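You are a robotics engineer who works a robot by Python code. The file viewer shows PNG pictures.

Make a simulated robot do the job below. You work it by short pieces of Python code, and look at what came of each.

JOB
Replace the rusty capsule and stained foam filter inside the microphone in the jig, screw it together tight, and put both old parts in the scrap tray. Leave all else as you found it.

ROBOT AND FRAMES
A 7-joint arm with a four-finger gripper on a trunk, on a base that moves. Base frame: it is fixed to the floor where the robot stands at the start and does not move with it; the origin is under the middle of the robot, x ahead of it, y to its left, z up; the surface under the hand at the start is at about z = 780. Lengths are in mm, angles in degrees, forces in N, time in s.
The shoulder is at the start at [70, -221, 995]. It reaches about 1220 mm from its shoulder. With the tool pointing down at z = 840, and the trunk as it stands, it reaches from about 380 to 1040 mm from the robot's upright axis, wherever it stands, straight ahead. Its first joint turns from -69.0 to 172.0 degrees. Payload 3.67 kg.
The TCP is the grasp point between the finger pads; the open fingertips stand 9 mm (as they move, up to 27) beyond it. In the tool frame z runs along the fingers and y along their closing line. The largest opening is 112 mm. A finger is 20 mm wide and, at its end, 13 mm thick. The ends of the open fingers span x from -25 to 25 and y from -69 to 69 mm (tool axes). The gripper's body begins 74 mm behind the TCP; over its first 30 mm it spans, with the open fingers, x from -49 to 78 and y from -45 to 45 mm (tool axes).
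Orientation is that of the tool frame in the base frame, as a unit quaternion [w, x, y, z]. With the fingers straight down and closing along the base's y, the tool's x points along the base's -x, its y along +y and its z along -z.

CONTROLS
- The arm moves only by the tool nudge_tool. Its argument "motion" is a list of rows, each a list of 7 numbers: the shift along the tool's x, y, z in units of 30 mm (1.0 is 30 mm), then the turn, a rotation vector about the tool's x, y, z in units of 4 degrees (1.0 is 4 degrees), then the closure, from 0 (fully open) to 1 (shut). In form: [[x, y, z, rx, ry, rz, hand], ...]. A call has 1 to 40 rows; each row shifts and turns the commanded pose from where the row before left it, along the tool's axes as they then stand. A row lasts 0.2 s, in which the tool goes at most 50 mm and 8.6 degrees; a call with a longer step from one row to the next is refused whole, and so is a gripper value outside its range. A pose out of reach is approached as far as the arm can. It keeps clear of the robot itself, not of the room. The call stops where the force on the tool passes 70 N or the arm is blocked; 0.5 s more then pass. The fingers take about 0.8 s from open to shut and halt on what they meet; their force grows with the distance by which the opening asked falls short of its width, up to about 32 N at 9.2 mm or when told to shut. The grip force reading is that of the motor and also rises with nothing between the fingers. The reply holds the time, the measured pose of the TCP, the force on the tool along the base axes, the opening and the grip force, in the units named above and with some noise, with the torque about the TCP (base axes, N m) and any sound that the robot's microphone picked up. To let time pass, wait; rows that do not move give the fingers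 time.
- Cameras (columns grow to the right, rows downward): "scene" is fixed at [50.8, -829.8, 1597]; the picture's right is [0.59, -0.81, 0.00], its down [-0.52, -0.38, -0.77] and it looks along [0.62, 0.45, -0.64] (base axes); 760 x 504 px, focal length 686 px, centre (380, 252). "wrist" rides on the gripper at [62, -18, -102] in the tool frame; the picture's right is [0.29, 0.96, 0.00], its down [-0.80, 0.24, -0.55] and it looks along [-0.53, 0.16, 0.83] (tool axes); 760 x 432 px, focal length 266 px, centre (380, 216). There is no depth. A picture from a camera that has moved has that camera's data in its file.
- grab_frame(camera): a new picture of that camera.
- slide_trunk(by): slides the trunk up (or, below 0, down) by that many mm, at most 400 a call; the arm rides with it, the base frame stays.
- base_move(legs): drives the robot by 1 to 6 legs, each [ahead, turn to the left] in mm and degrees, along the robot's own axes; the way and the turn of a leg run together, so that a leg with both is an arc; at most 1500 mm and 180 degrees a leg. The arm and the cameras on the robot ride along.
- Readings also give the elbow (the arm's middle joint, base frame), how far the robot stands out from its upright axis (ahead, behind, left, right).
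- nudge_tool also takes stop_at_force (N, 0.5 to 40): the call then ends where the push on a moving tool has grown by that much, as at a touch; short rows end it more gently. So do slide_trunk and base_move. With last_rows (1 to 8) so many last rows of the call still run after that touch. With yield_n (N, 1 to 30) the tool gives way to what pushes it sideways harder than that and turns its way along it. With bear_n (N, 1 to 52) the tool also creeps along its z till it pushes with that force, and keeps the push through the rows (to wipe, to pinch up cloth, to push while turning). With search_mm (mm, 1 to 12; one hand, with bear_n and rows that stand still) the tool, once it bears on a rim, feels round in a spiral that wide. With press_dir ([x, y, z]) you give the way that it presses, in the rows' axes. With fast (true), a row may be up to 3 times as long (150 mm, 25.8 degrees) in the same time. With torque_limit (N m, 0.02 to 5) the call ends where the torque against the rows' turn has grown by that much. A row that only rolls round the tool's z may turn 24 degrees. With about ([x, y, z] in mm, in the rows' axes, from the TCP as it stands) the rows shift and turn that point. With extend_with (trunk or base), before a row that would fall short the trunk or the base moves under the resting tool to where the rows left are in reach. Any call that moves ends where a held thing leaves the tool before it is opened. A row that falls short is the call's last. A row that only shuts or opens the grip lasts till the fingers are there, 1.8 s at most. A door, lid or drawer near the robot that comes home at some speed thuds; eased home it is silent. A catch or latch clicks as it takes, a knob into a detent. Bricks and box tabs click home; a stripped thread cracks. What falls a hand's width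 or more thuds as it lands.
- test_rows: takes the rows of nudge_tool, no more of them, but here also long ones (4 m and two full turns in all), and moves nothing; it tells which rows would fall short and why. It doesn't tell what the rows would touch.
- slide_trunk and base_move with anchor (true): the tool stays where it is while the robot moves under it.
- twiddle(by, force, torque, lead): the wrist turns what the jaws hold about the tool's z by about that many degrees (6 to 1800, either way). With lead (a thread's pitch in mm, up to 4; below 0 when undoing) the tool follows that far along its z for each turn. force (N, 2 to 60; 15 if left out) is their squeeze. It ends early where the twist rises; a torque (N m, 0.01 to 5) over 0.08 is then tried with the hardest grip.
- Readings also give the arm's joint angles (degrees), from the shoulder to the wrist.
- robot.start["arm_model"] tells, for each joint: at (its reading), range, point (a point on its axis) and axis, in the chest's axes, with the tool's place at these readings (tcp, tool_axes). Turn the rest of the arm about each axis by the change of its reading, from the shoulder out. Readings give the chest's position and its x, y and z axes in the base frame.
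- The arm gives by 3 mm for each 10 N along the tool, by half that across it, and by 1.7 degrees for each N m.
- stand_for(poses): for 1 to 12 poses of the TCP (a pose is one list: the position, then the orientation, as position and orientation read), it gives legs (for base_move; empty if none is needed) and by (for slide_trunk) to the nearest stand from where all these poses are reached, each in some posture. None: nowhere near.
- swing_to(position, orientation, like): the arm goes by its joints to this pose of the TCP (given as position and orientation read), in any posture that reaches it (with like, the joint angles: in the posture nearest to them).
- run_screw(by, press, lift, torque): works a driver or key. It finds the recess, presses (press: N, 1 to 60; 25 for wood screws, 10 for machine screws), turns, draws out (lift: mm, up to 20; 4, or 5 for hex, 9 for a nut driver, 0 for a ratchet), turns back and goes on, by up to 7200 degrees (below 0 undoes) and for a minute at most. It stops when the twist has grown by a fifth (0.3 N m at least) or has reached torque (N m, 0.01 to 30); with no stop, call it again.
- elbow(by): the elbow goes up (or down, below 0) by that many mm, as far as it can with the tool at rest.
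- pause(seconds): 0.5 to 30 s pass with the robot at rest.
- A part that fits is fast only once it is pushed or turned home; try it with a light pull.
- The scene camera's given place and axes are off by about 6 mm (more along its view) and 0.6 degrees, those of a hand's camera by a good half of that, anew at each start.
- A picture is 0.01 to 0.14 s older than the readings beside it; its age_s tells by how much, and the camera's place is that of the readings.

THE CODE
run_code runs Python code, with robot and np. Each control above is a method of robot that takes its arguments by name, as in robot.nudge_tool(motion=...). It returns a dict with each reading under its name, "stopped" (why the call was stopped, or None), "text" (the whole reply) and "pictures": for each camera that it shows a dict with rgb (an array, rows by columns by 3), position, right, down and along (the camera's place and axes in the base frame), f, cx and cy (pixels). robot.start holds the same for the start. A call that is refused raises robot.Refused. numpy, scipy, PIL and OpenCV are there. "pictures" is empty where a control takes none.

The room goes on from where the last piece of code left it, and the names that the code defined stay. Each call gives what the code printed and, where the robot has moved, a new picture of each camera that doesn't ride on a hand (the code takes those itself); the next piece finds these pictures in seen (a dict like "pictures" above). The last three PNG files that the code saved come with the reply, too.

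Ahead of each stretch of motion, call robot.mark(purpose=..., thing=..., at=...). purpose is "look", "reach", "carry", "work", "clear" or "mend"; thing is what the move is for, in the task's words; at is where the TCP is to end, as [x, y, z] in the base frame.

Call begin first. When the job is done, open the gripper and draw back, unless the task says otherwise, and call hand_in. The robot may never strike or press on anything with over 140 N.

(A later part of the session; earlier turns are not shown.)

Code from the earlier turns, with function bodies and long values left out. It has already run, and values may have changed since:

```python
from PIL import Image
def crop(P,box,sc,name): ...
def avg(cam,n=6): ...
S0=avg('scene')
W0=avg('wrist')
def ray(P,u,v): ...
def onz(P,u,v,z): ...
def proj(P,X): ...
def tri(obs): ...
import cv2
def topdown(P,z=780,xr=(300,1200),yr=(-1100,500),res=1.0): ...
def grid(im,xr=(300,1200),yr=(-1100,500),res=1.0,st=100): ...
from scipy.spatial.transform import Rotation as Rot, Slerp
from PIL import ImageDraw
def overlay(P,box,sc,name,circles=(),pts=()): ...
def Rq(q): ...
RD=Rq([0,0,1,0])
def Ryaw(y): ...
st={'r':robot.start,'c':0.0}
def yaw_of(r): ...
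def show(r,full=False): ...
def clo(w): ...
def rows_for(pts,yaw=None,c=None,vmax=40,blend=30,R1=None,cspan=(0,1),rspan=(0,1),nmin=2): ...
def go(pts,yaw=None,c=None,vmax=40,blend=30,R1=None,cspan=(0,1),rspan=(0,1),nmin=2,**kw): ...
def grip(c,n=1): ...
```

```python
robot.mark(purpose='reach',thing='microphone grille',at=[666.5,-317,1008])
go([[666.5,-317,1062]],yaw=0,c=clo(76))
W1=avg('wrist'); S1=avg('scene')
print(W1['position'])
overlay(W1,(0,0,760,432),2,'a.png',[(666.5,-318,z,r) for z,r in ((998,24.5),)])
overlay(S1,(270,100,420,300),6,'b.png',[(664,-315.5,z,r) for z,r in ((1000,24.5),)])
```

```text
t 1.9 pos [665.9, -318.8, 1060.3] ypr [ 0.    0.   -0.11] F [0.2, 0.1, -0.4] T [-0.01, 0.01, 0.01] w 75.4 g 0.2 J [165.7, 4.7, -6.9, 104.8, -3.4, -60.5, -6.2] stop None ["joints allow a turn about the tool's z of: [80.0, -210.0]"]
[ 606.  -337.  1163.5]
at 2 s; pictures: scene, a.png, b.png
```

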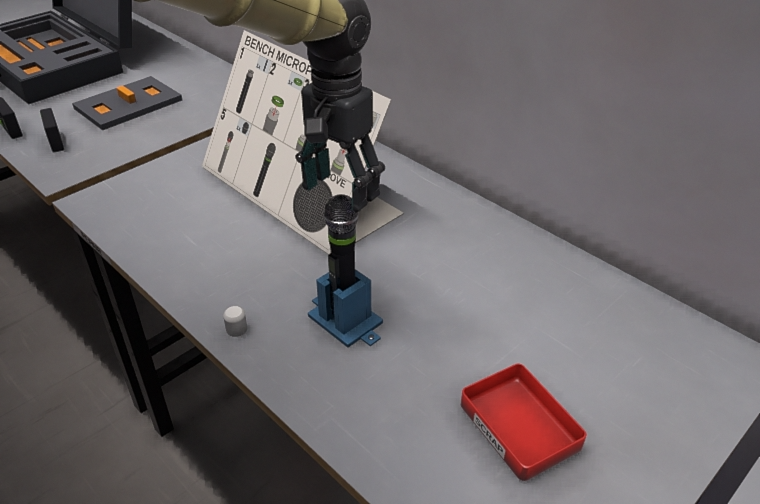

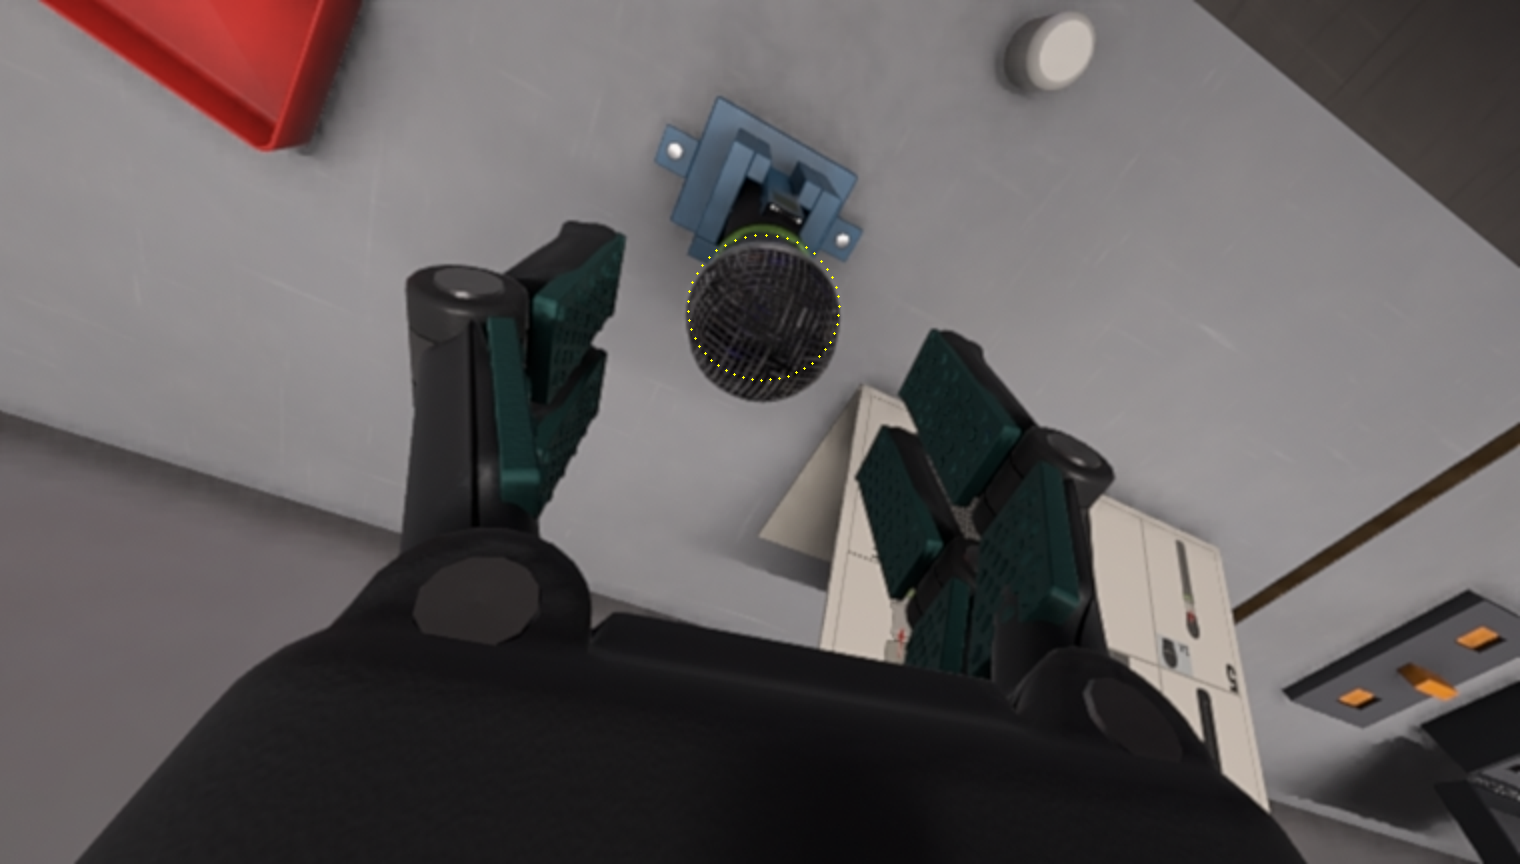

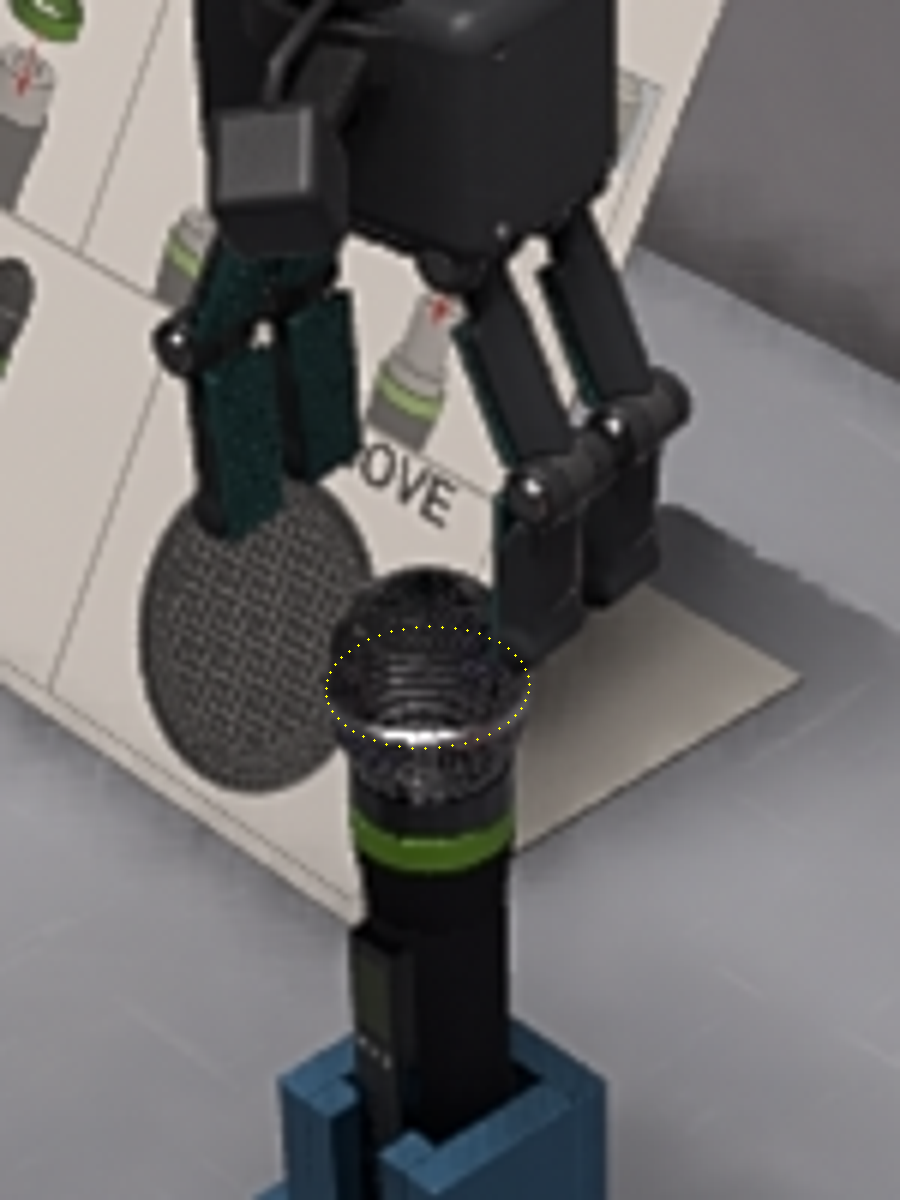

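```python
for i in range(5):
    g=robot.grab_frame(camera='wrist'); P=g['pictures']['wrist']; print(list(g.keys()) if i==0 else '',P['position'],np.round(P['along']*1000,1),np.round(P['right']*1000,1))
print(W0['position'],W0['along']*1000,W0['right']*1000)
print(st['r']['text'])
print({k:(v['position']) for k,v in st['r']['pictures'].items()})
crop(W1,(315,40,445,210),7,'a.png')
print(tri([(W0,310+195/9,20+314/9),(W1,675/2,151/2)]),tri([(W0,310+795/9,20+645/9),(W1,842/2,240/2)]))
```

```text
['stopped', 'text', 'taken', 'pictures'] [ 606.  -337.  1163.5] [ 529.7  157.2 -833.5] [-288.6  957.5   -2.8]
 [ 606.  -337.  1163.5] [ 529.7  157.2 -833.5] [-288.6  957.5   -2.8]
 [ 606.  -337.  1163.5] [ 529.7  157.2 -833.5] [-288.6  957.5   -2.8]
 [ 606.  -337.  1163.5] [ 529.7  157.2 -833.5] [-288.6  957.5   -2.8]
 [ 606.  -337.  1163.5] [ 529.7  157.2 -833.5] [-288.6  957.5   -2.8]
[ 612.5 -308.7 1292.3] [ 530.   159.5 -832.9] [-287.4  957.8    0.4]
t: 1.9
position: [665.9, -318.8, 1060.3]
orientation: [0.0, 0.0, 1.0, -0.001]
ft_force: [0.2, 0.1, -0.4]
ft_torque: [-0.01, 0.01, 0.01]
width: 75.4
grasp_force: 0.2
joint angles: [165.7, 4.7, -6.9, 104.8, -3.4, -60.5, -6.2]
elbow: [232.5, -270.7, 1487.5]
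joints allow a turn about the tool's z of: [80.0, -210.0]
trunk travel left (down, up): [-443.0, 397.0]
robot x, y, heading: [0.1, 0.9, -0.0]
stands out: [722.0, 280.0, 300.0, 378.0]
chest position: [-0.4, -0.8, 994.4]
chest axes: [[1.0, 0.0, -0.0003], [0.0, 1.0, 0.0005], [0.0003, -0.0005, 1.0]]
{}
(array([ 653.04, -374.24,  817.79]), [0.86, 0.86]) (array([ 677.56, -256.28,  782.93]), [1.25, 1.25])
at 2 s; pictures: a.png
```

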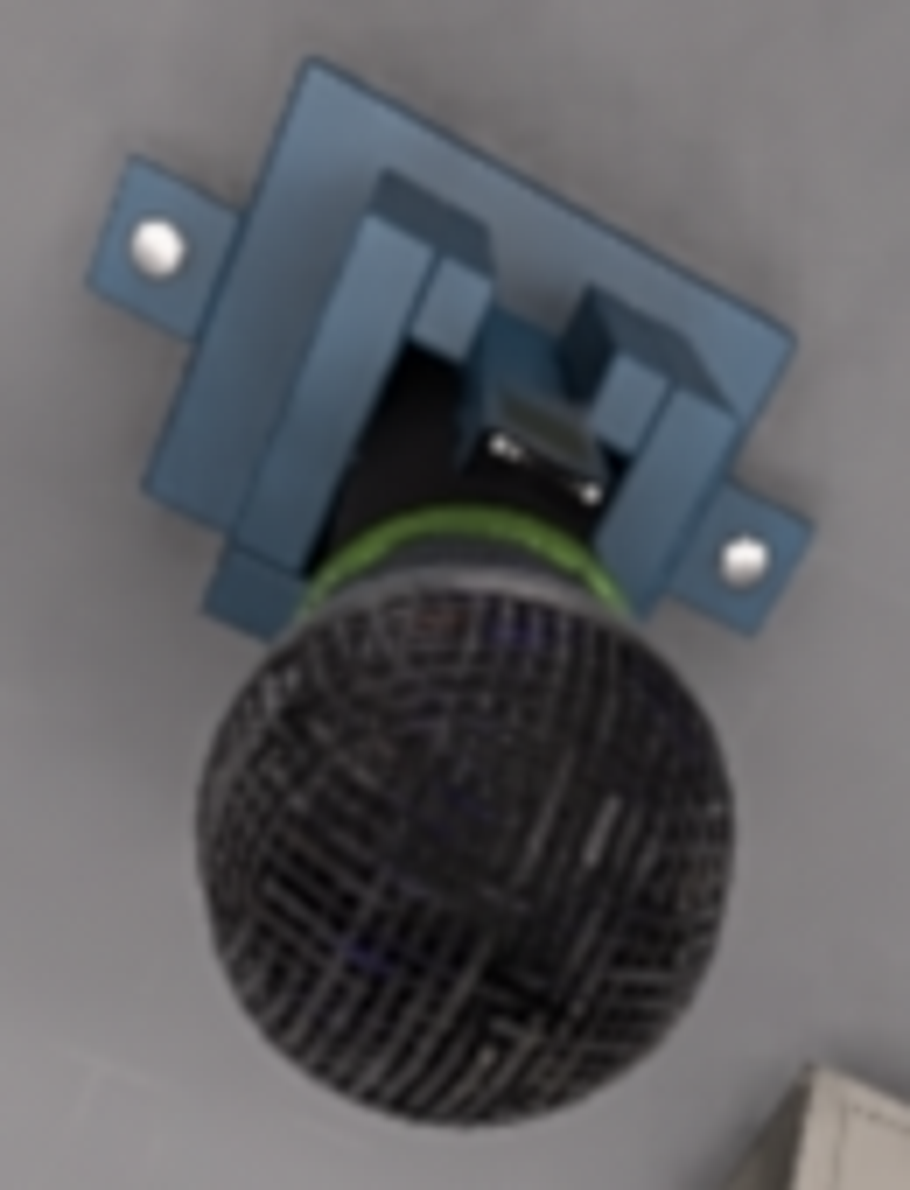

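```python
Rc0=np.stack([W0['right'],W0['down'],W0['along']],1)
R_tc=RD.as_matrix().T@Rc0; p_tc=RD.inv().apply(W0['position']-np.array(robot.start['position']))
def tcp_from(P):
    Rc=np.stack([P['right'],P['down'],P['along']],1); Rt=Rc@R_tc.T
    return P['position']-Rt@p_tc, Rot.from_matrix(Rt)
print(p_tc,tcp_from(W1)[0])
show(robot.pause(seconds=0.5)); W1b=avg('wrist'); print(tcp_from(W1b)[0])
print(cv2.phaseCorrelate(W1['rgb'][30:210,310:450].mean(2),W1b['rgb'][30:210,310:450].mean(2)))
```

```text
[  62.2  -18.7 -102. ] [ 668.16 -318.57 1061.42]
t 2.4 pos [665.7, -318.6, 1060.4] ypr [ 0.    0.   -0.11] F [-0.5, 0.0, 0.0] T [-0.02, 0.02, -0.01] w 75.4 g 0.1 J [165.7, 4.7, -6.8, 104.7, -3.4, -60.5, -6.2] stop None ['mean force: [-0.09, -0.09, 0.01]']
[ 668.04 -318.45 1061.51]
((-0.11896820083566695, 0.08251537775274187), 0.951538511736757)
at 2 s; pictures: scene
```

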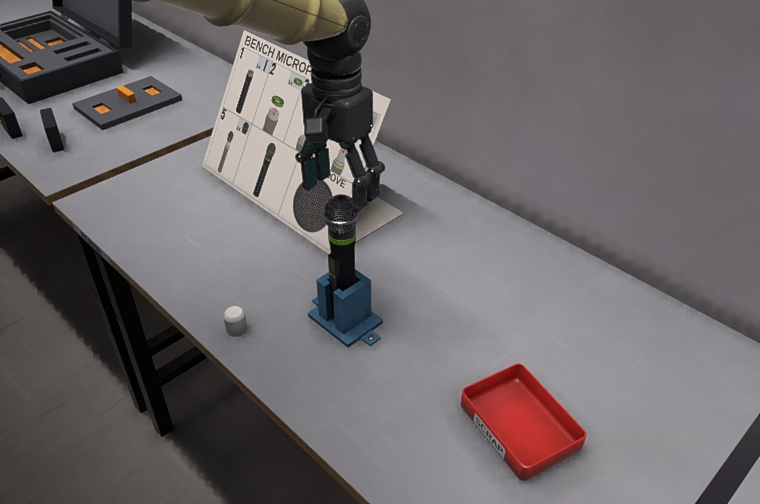

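```python
def cent(P,u,v,r=5,th=170):
    u0,v0=int(round(u)),int(round(v)); a=P['rgb'][v0-r:v0+r+1,u0-r:u0+r+1,0].astype(float); wv=np.clip(a-th,0,30)
    yy,xx=np.mgrid[v0-r:v0+r+1,u0-r:u0+r+1]; return (wv*xx).sum()/wv.sum()+.5,(wv*yy).sum()/wv.sum()+.5
for P,uv in ((W0,[(331.6,54.9),(398.3,91.7)]),(W1,[(337.5,75.5),(421,120)])):
    q=[onz(P,*cent(P,*x,th=130),786) for x in uv]; print(q,np.mean(q,0),np.linalg.norm(q[0]-q[1]))
for P in (W0,W1):
    pass
ims=[grid(topdown(P,998,(620,720),(-370,-270),0.14),(620,720),(-370,-270),0.14,10) for P in (W0,W1)]
Image.fromarray(np.hstack(ims)).save('a.png')
ims=[grid(topdown(P,z,(625,710),(-375,-260),0.16),(625,710),(-375,-260),0.16,10) for P,z in ((W1,1061.5-20),(W1,1061.5-23))]
Image.fromarray(np.hstack(ims)).save('b.png')
```

```text
[array([ 655.26, -377.85,  786.  ]), array([ 676.21, -255.61,  786.  ])] [ 665.74 -316.73  786.  ] 124.0265932826443
[array([ 657.52, -378.48,  786.  ]), array([ 677.53, -257.15,  786.  ])] [ 667.52 -317.82  786.  ] 122.9735887382536
at 2 s; pictures: a.png, b.png
```

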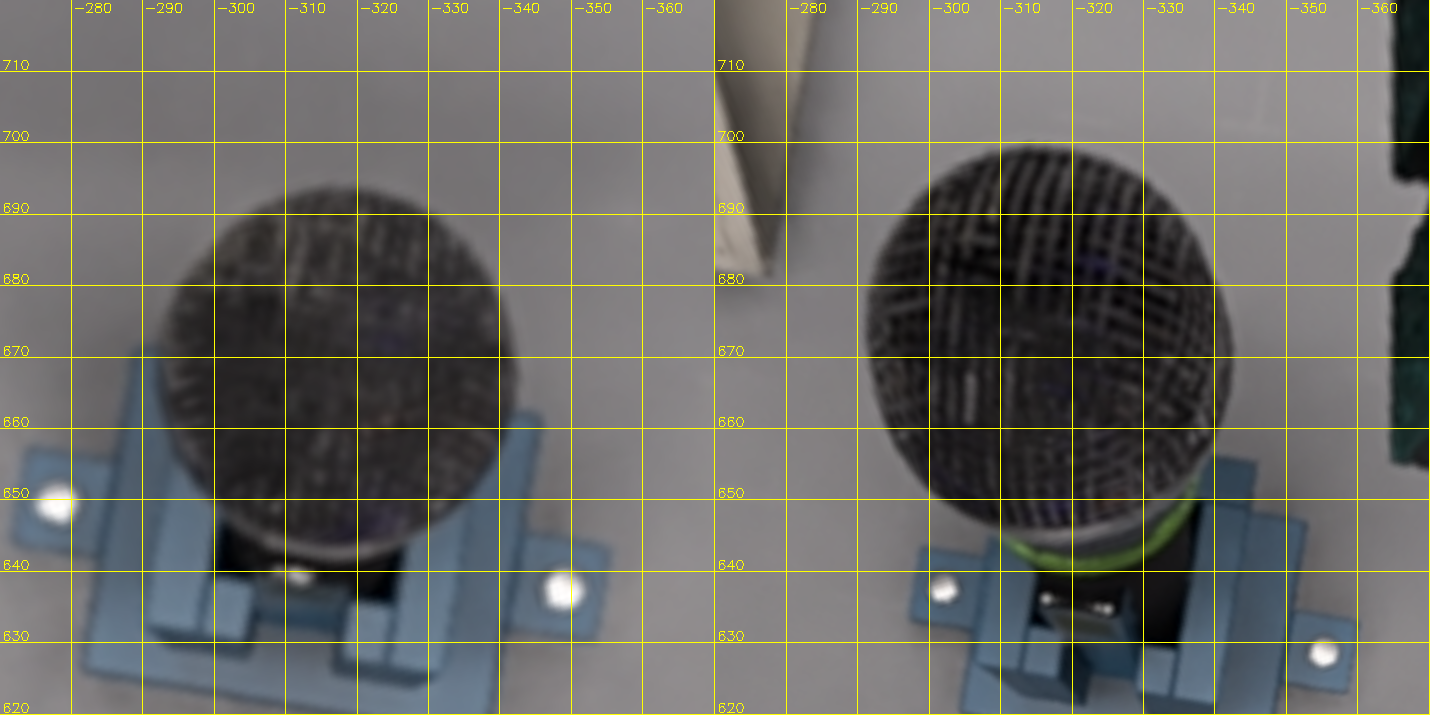

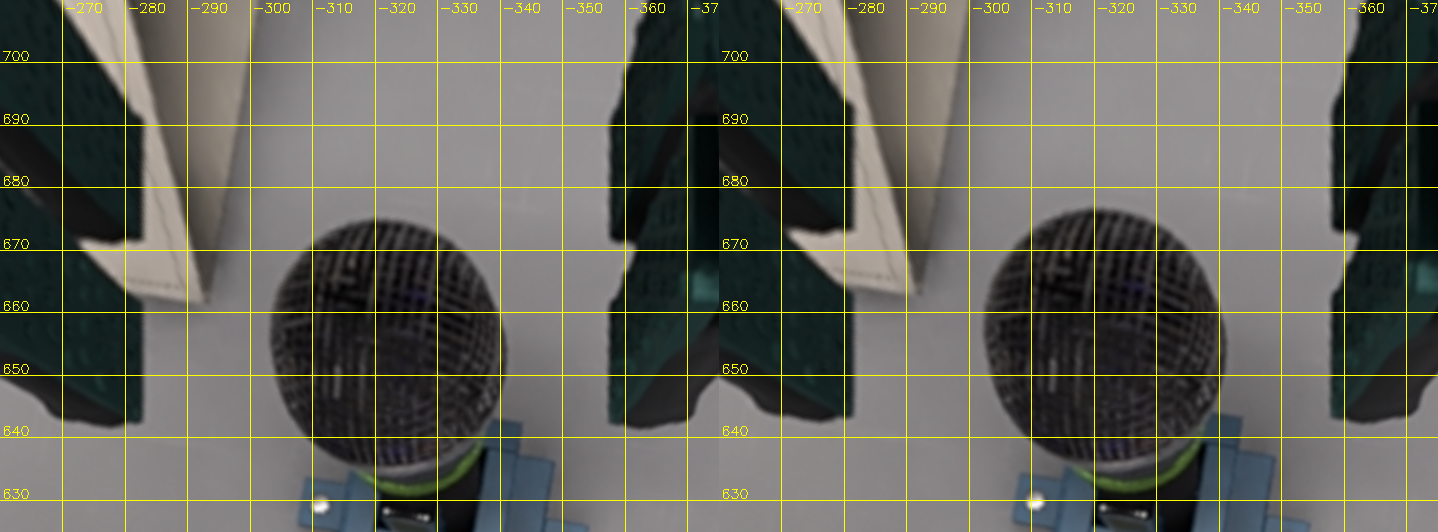

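```python
def wr(n=5):
    P=avg('wrist',n); r=st['r']; Rt=Rq(r['orientation']).as_matrix()
    P['given']=tcp_from(P)[0]; P['tcp']=np.array(r['position']); P['Rt']=Rt
    P['position']=np.array(r['position'])+Rt@p_tc; M=Rt@R_tc; P['right'],P['down'],P['along']=M.T
    return P
go([[666.7,-316.2,1009]],yaw=0,c=clo(60),vmax=25)
W2=wr(); print(W2['given'])
overlay(W2,(200,20,560,340),3.5,'a.png',[(666,-317.5,z,r) for z,r in ((998,24.5),)])
```

```text
t 3.7 pos [667.4, -314.7, 1010.2] ypr [ 0.    0.23 -0.  ] F [-0.4, -0.6, -0.3] T [0.03, -0.02, 0.01] w 60.0 g 0.1 J [162.9, 4.9, -6.6, 107.7, -3.4, -54.9, -5.9] stop None ["joints allow a turn about the tool's z of: [80.0, -210.0]"]
[ 667.75 -314.19 1010.7 ]
at 4 s; pictures: scene, a.png
```

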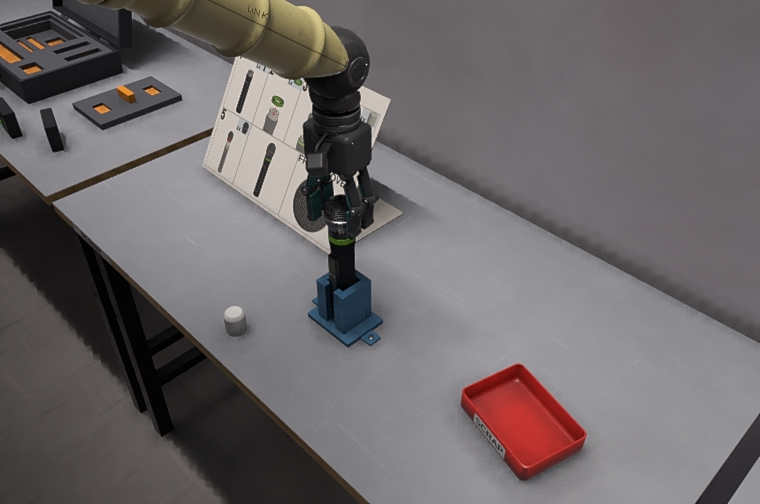

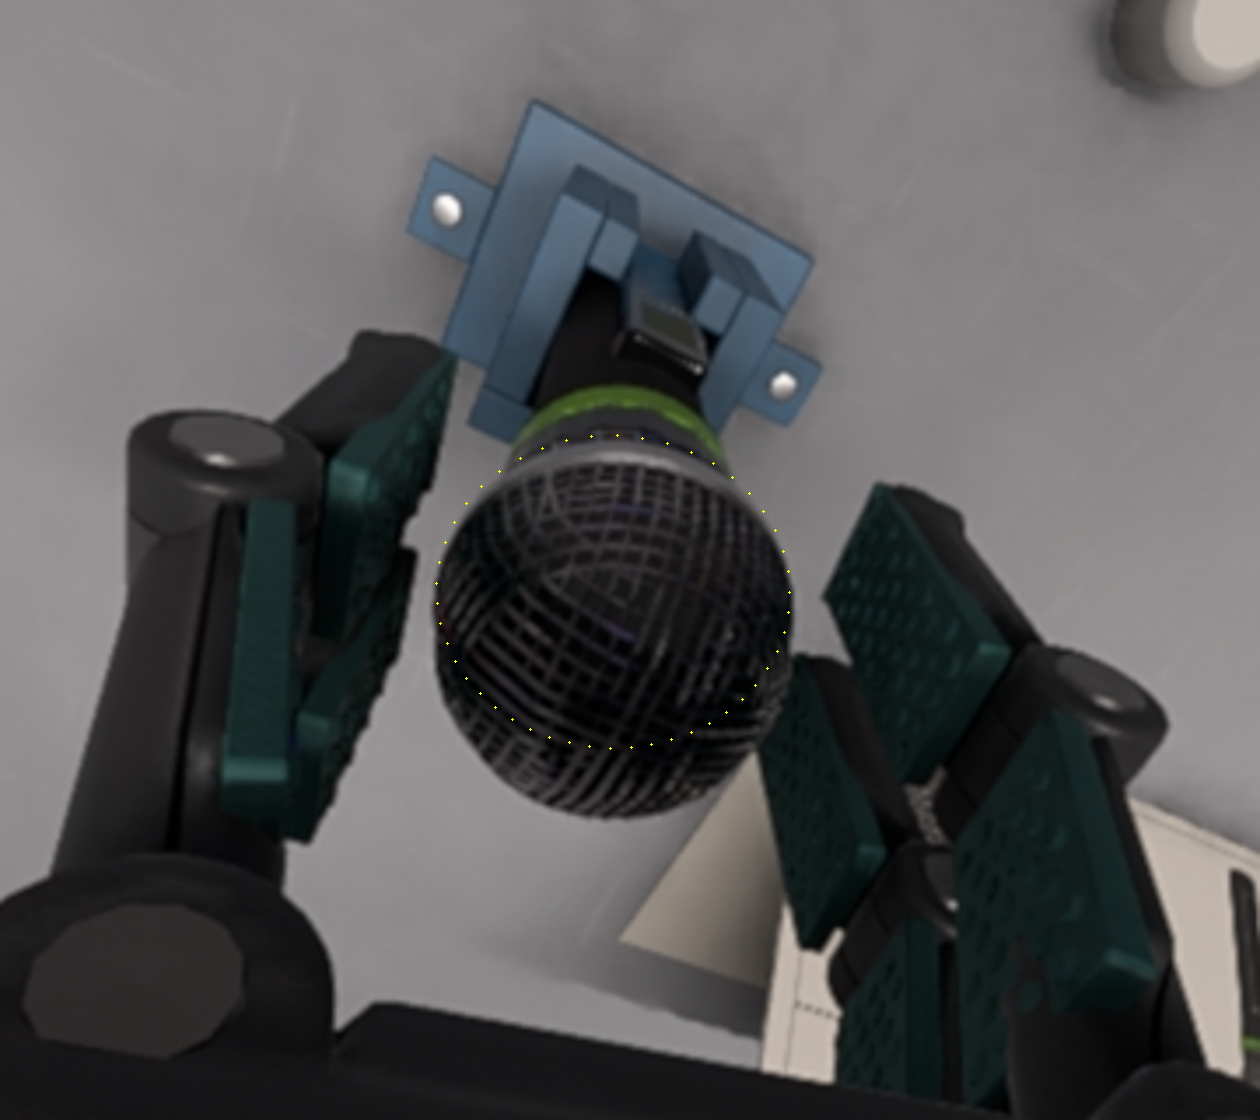

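```python
st['p']=np.array([667.5,-314.6,1010.6]); st['R']=Rq(st['r']['orientation'])
st['R']=Rot.from_euler('x',0.11,degrees=True)*RD
def sync(R=True):
    st['p']=np.array(st['r']['position'],float)
    if R: st['R']=Rq(st['r']['orientation'])
_rows_for=rows_for
def cmd_rows(pts,*a,**k):
    keep=st['r']; q=st['R'].as_quat(); st['r']={'position':st['p'],'orientation':[q[3],q[0],q[1],q[2]]}
    try: return _rows_for(pts,*a,**k)
    finally: st['r']=keep
def run(rows,**kw):
    r=robot.nudge_tool(motion=rows,**kw)
    for q in rows:
        st['p']=st['p']+st['R'].apply(np.array(q[:3])*30); st['R']=st['R']*Rot.from_rotvec(np.array(q[3:6])*4,degrees=True)
    st['c']=rows[-1][6]; show(r)
    if r['stopped'] or 'bear_n' in kw or 'yield_n' in kw: sync()
    print('   cmd',st['p'],'err',np.array(r['position'])-st['p'])
    return r
def go(pts,yaw=None,c=None,vmax=40,blend=30,R1=None,cspan=(0,1),rspan=(0,1),nmin=2,tail=(),**kw):
    rows,c1=cmd_rows(pts,yaw,c,vmax,blend,R1,cspan,rspan,nmin)
    return run(rows+[[0,0,0,0,0,0,x] for x in tail],**kw)
def grip(c,n=1): return run([[0,0,0,0,0,0,c]]*n)
go([[666.9,-316.2,1009]],yaw=0,c=clo(52),tail=[clo(44)]*3)
```

```text
t 4.8 pos [666.1, -316.3, 1008.3] ypr [ 0.    0.23 -0.  ] F [0.2, 0.2, 1.5] T [0.02, 0.0, -0.01] w 47.8 g 8.6 J [162.8, 5.0, -6.7, 107.8, -3.4, -54.8, -6.0] stop None ['mean force: [0.16, 0.15, 1.67]', "joints allow a turn about the tool's z of: [80.0, -210.0]"]
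   cmd [ 666.9 -316.2 1009. ] err [-0.8 -0.1 -0.7]
at 5 s; pictures: scene
```

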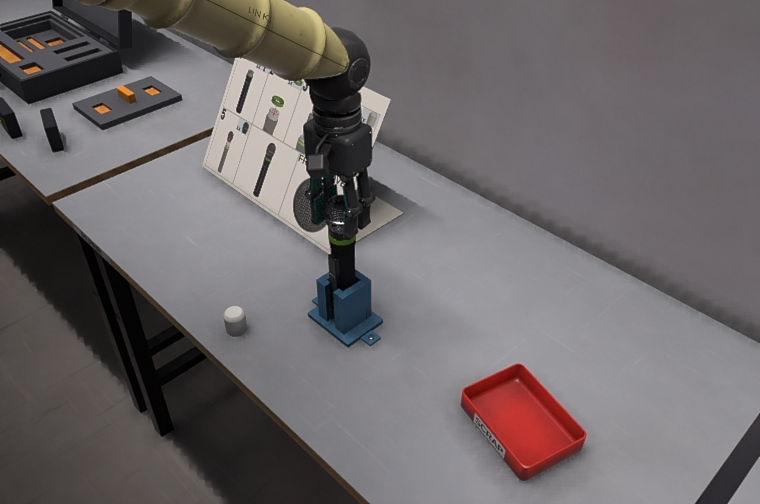

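```python
W3=wr(); S3=avg('scene')
robot.mark(purpose='work',thing='microphone grille (unscrew)',at=[666.5,-316.2,1016])
r=show(robot.twiddle(by=-1440,force=25,torque=0.8,lead=-2)); print(r['text'])
W4=wr(); S4=avg('scene')
crop(W4,(0,0,760,432),2,'a.png')
Image.fromarray(np.hstack([S3['rgb'][150:350,290:400],S4['rgb'][150:350,290:400]])).resize((1320,1200),Image.BICUBIC).save('b.png')
```

```text
t 22.6 pos [667.6, -316.8, 1014.4] ypr [-169.9    -0.04    0.81] F [-0.1, -1.0, -2.4] T [0.02, 0.01, 0.0] w 47.8 g 31.5 J [151.7, 46.9, 35.8, 107.5, -53.8, -78.5, -152.4] stop it has come off its thread and is still held ['fingers rolled: -370.0', 'strokes: 3', 'stopped: it has come off its thread and is still held']
t: 22.6
position: [667.6, -316.8, 1014.4]
orientation: [-0.007, 0.996, 0.088, 0.001]
ft_force: [-0.1, -1.0, -2.4]
ft_torque: [0.02, 0.01, 0.0]
width: 47.8
grasp_force: 31.5
joint angles: [151.7, 46.9, 35.8, 107.5, -53.8, -78.5, -152.4]
elbow: [272.1, -589.8, 1307.7]
trunk travel left (down, up): [-442.0, 398.0]
robot x, y, heading: [0.1, 0.9, -0.0]
stands out: [750.0, 280.0, 300.0, 687.0]
chest position: [-0.1, -0.0, 993.8]
chest axes: [[1.0, 0.0, -0.0004], [0.0, 1.0, 0.0007], [0.0004, -0.0007, 1.0]]
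fingers rolled: -370.0
strokes: 3
stopped: it has come off its thread and is still held
at 23 s; pictures: scene, a.png, b.png
```

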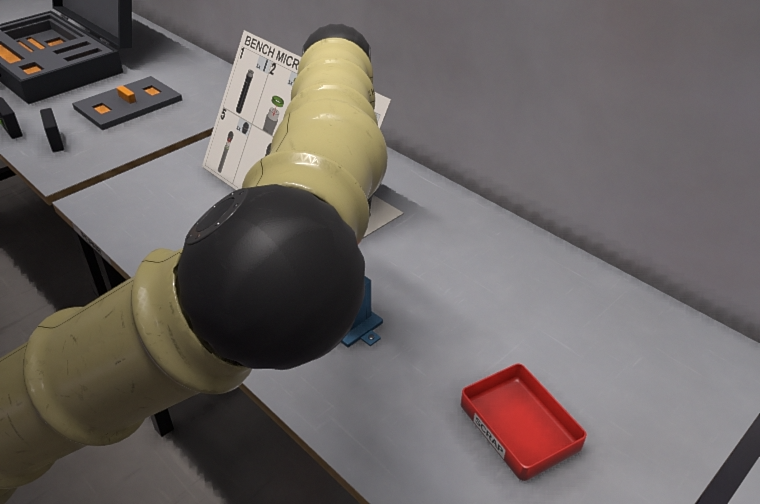

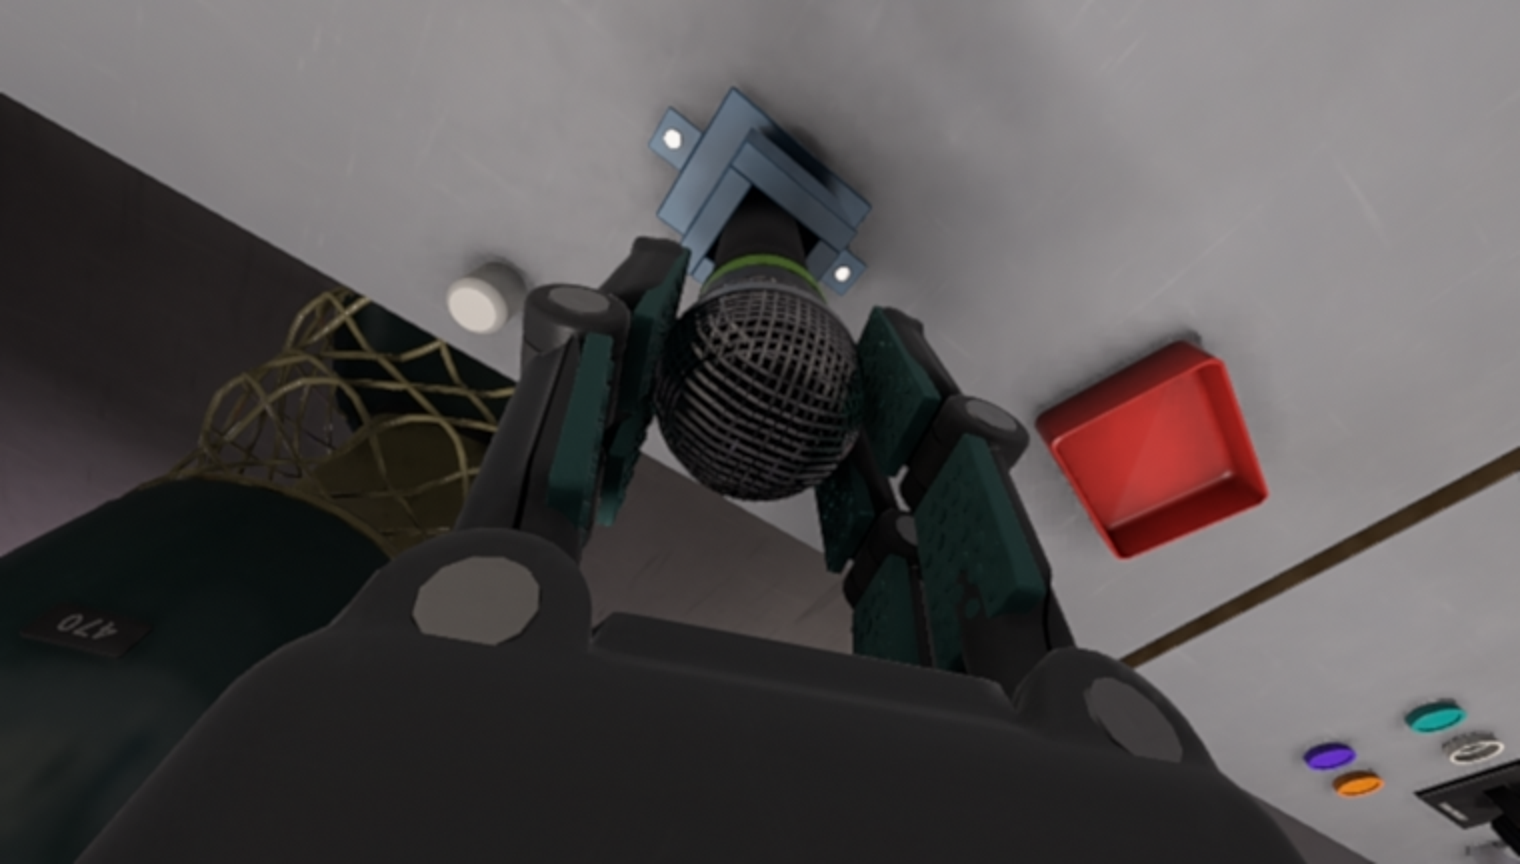

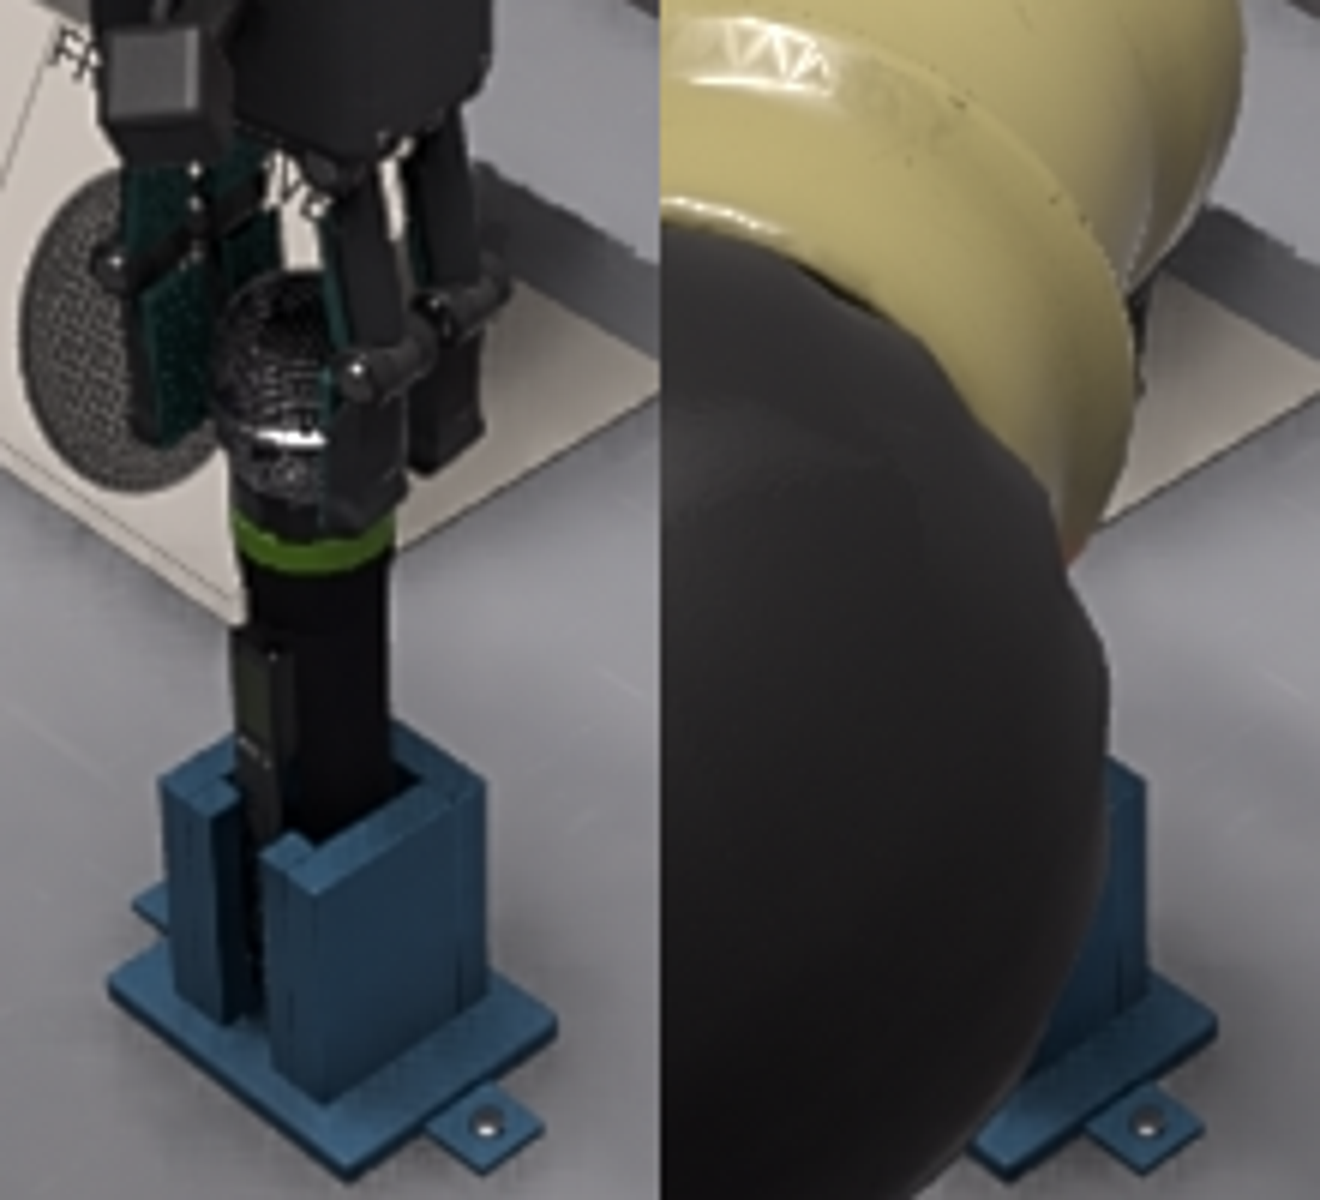

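```python
show(robot.pause(seconds=0.6)); W4=wr()
Image.fromarray(np.hstack([W3['rgb'][30:260,310:450],W4['rgb'][30:260,310:450]])).resize((1400,1150),Image.BICUBIC).save('a.png')
Image.fromarray(grid(topdown(W4,780,(200,1000),(-1400,200)),(200,1000),(-1400,200))).save('b.png')
```

```text
t 23.2 pos [667.5, -316.7, 1014.5] ypr [-169.9    -0.04    0.81] F [0.2, -0.1, -3.3] T [-0.02, 0.0, 0.0] w 47.8 g 31.7 J [151.7, 46.9, 35.8, 107.5, -53.8, -78.5, -152.4] stop None ['mean force: [0.33, -0.41, -2.56]']
at 23 s; pictures: scene, a.png, b.png
```

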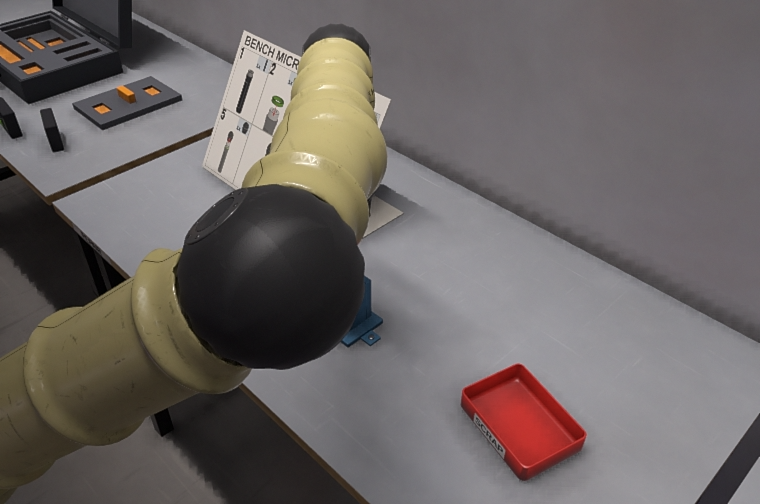

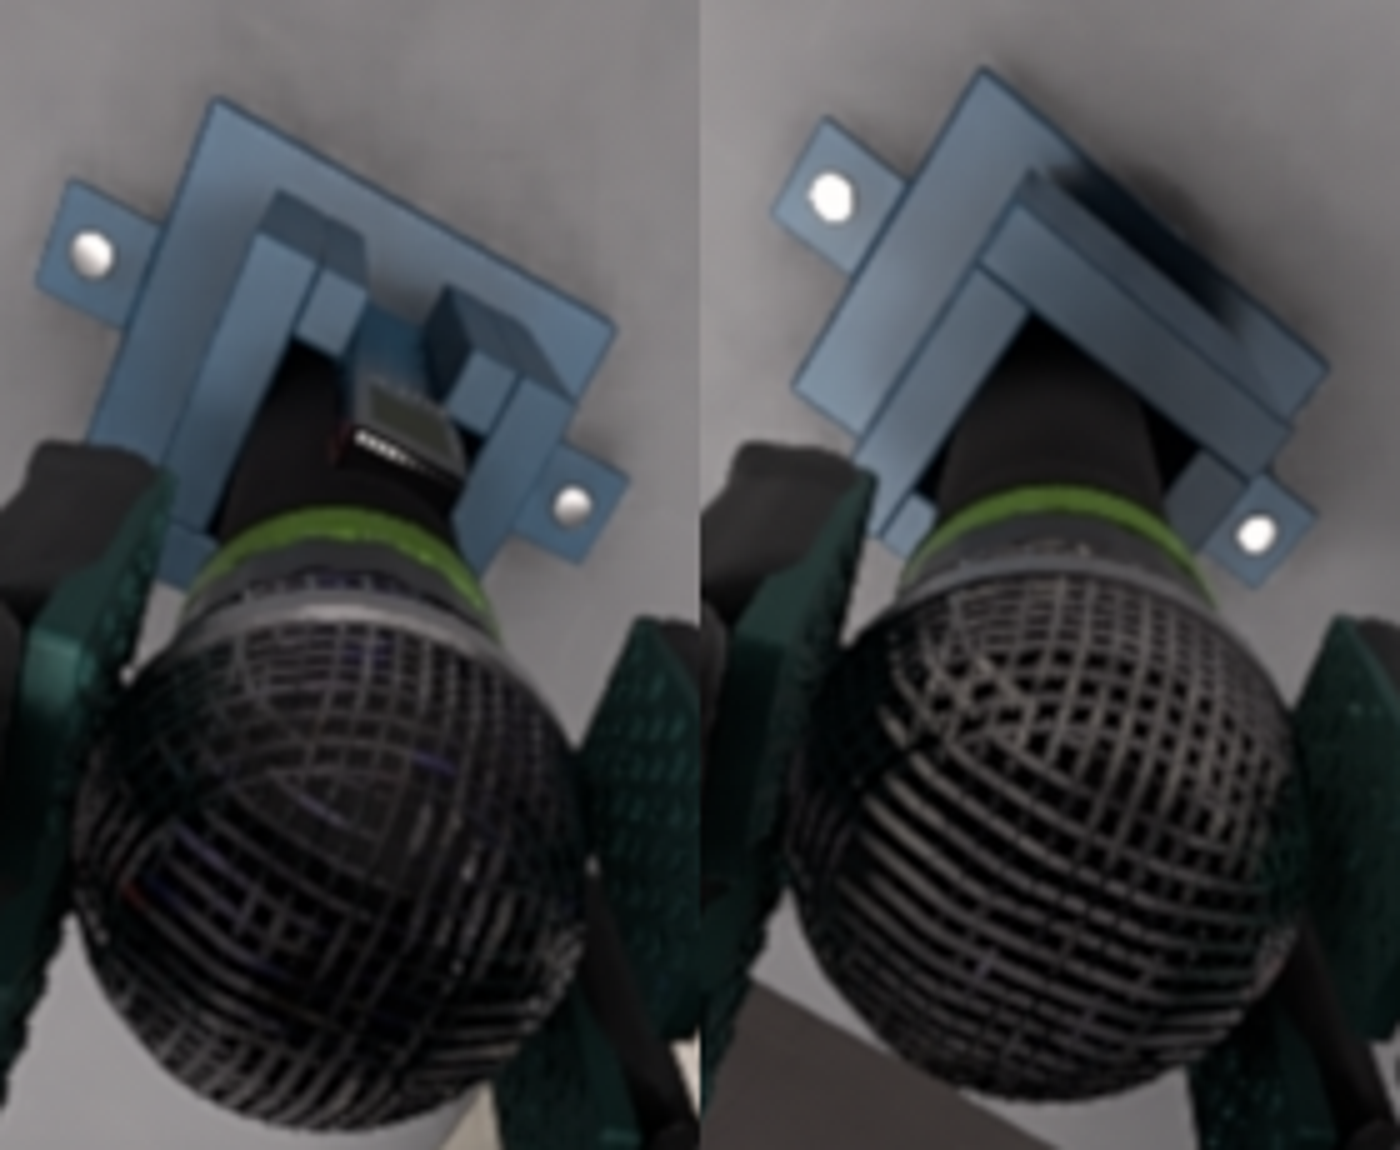

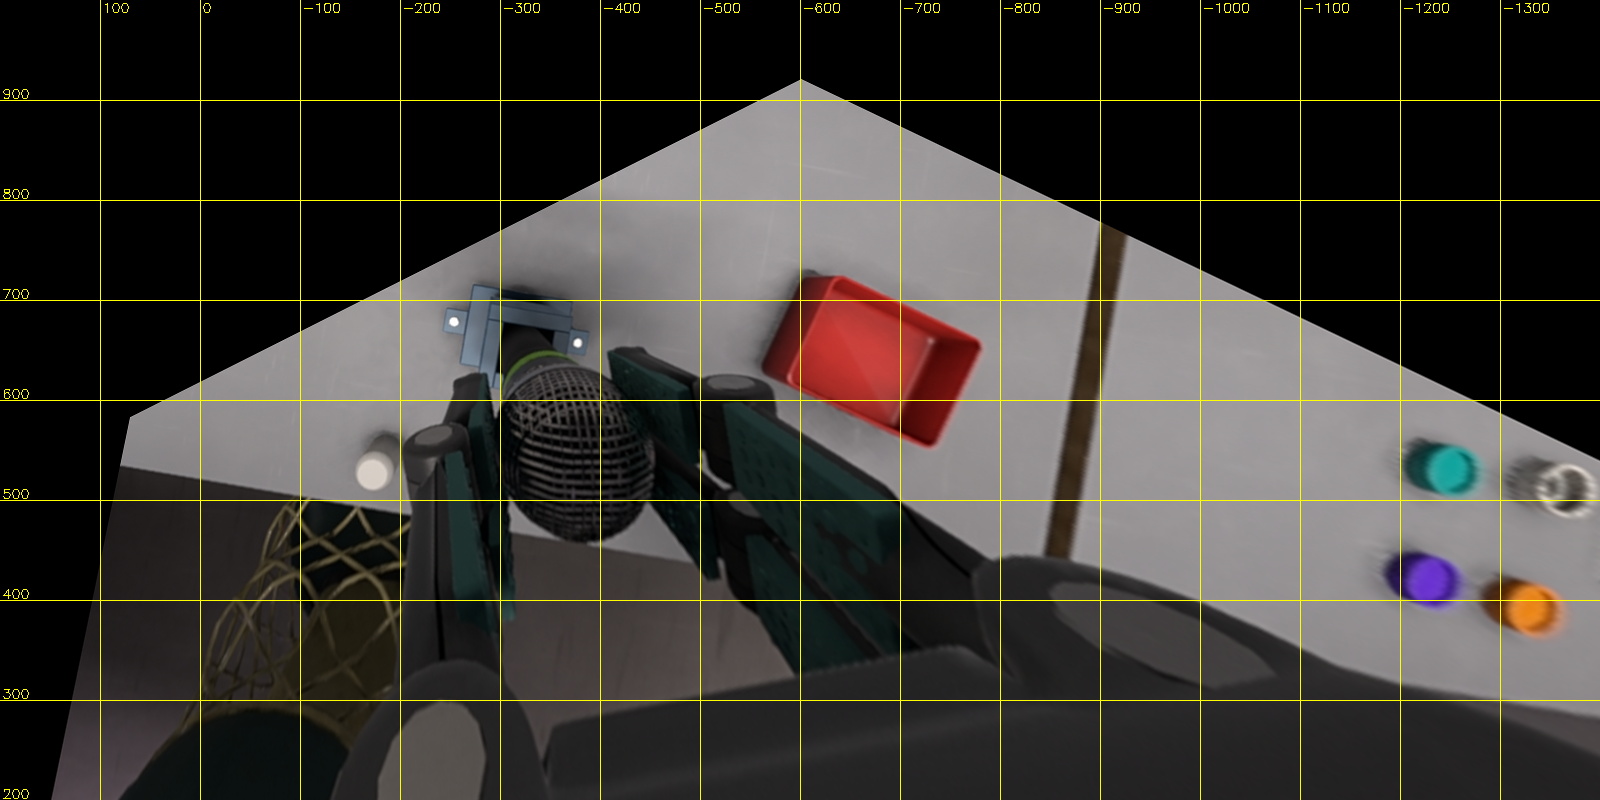

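```python
st['p']=np.array([666.9,-316.2,1014.8]); st['R']=Ryaw(190); st['c']=1.0
robot.mark(purpose='work',thing='microphone grille (unscrew)',at=[666.9,-316.2,1010.8])
go([[666.9,-316.2,1010.8]],tail=[1,1,1])
W5=wr()
Image.fromarray(np.hstack([W4['rgb'][30:260,310:450],W5['rgb'][30:260,310:450]])).resize((1400,1150),Image.BICUBIC).save('a.png')
print(robot.test_rows(motion=[[0,0,0,0,0,5,clo(58)]]*16)['text'])
```

```text
t 24.3 pos [666.9, -314.9, 1011.0] ypr [-169.9    -0.04    0.81] F [0.1, -0.2, -2.9] T [0.01, 0.0, -0.02] w 47.8 g 31.6 J [151.5, 46.9, 35.7, 107.8, -54.0, -78.1, -152.2] stop None ['mean force: [0.24, -0.06, -2.35]', "joints allow a turn about the tool's z of: [310.0, -20.0]"]
   cmd [ 666.9 -316.2 1010.8] err [0.  1.3 0.2]
every row is in reach
at 24 s; pictures: scene, a.png
```

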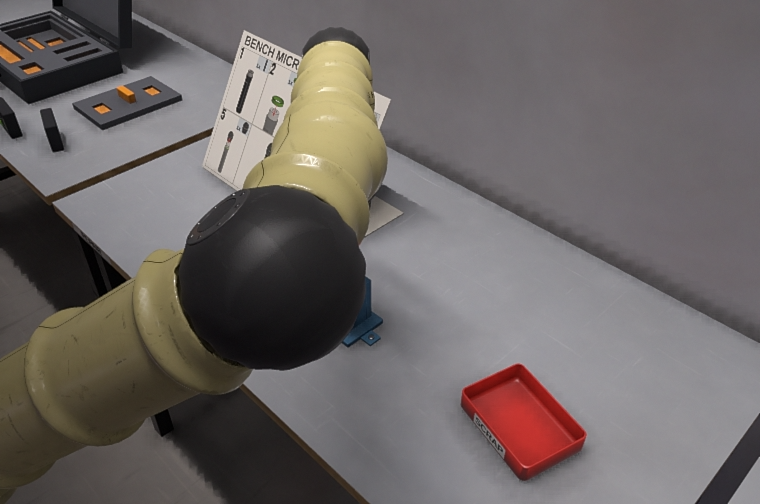

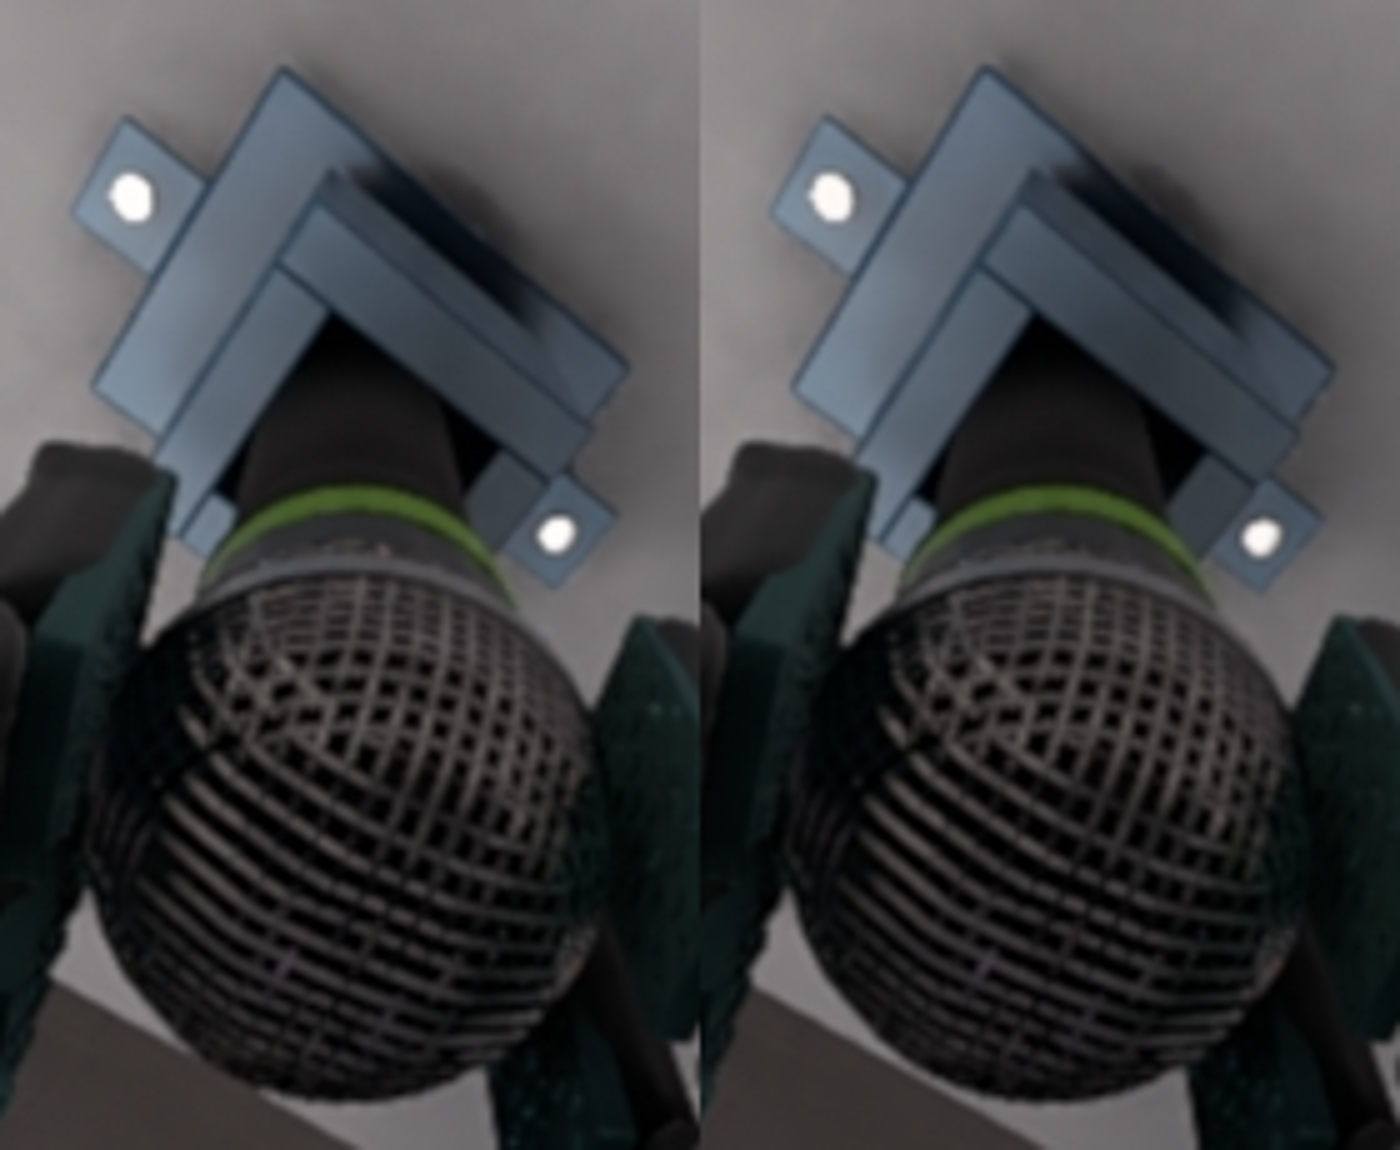

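```python
go([[666.9,-316.7,1008.6]],tail=[1,1,1])
```

```text
t 25.4 pos [667.1, -315.4, 1010.9] ypr [-169.9    -0.16    0.82] F [0.5, 0.2, 0.4] T [0.02, -0.02, -0.01] w 47.8 g 31.1 J [151.5, 47.0, 35.7, 107.8, -54.1, -78.1, -152.3] stop None ['mean force: [0.11, 0.42, -0.06]', "joints allow a turn about the tool's z of: [310.0, -20.0]"]
   cmd [ 666.9 -316.7 1008.6] err [0.2 1.3 2.3]
at 25 s; pictures: scene
```

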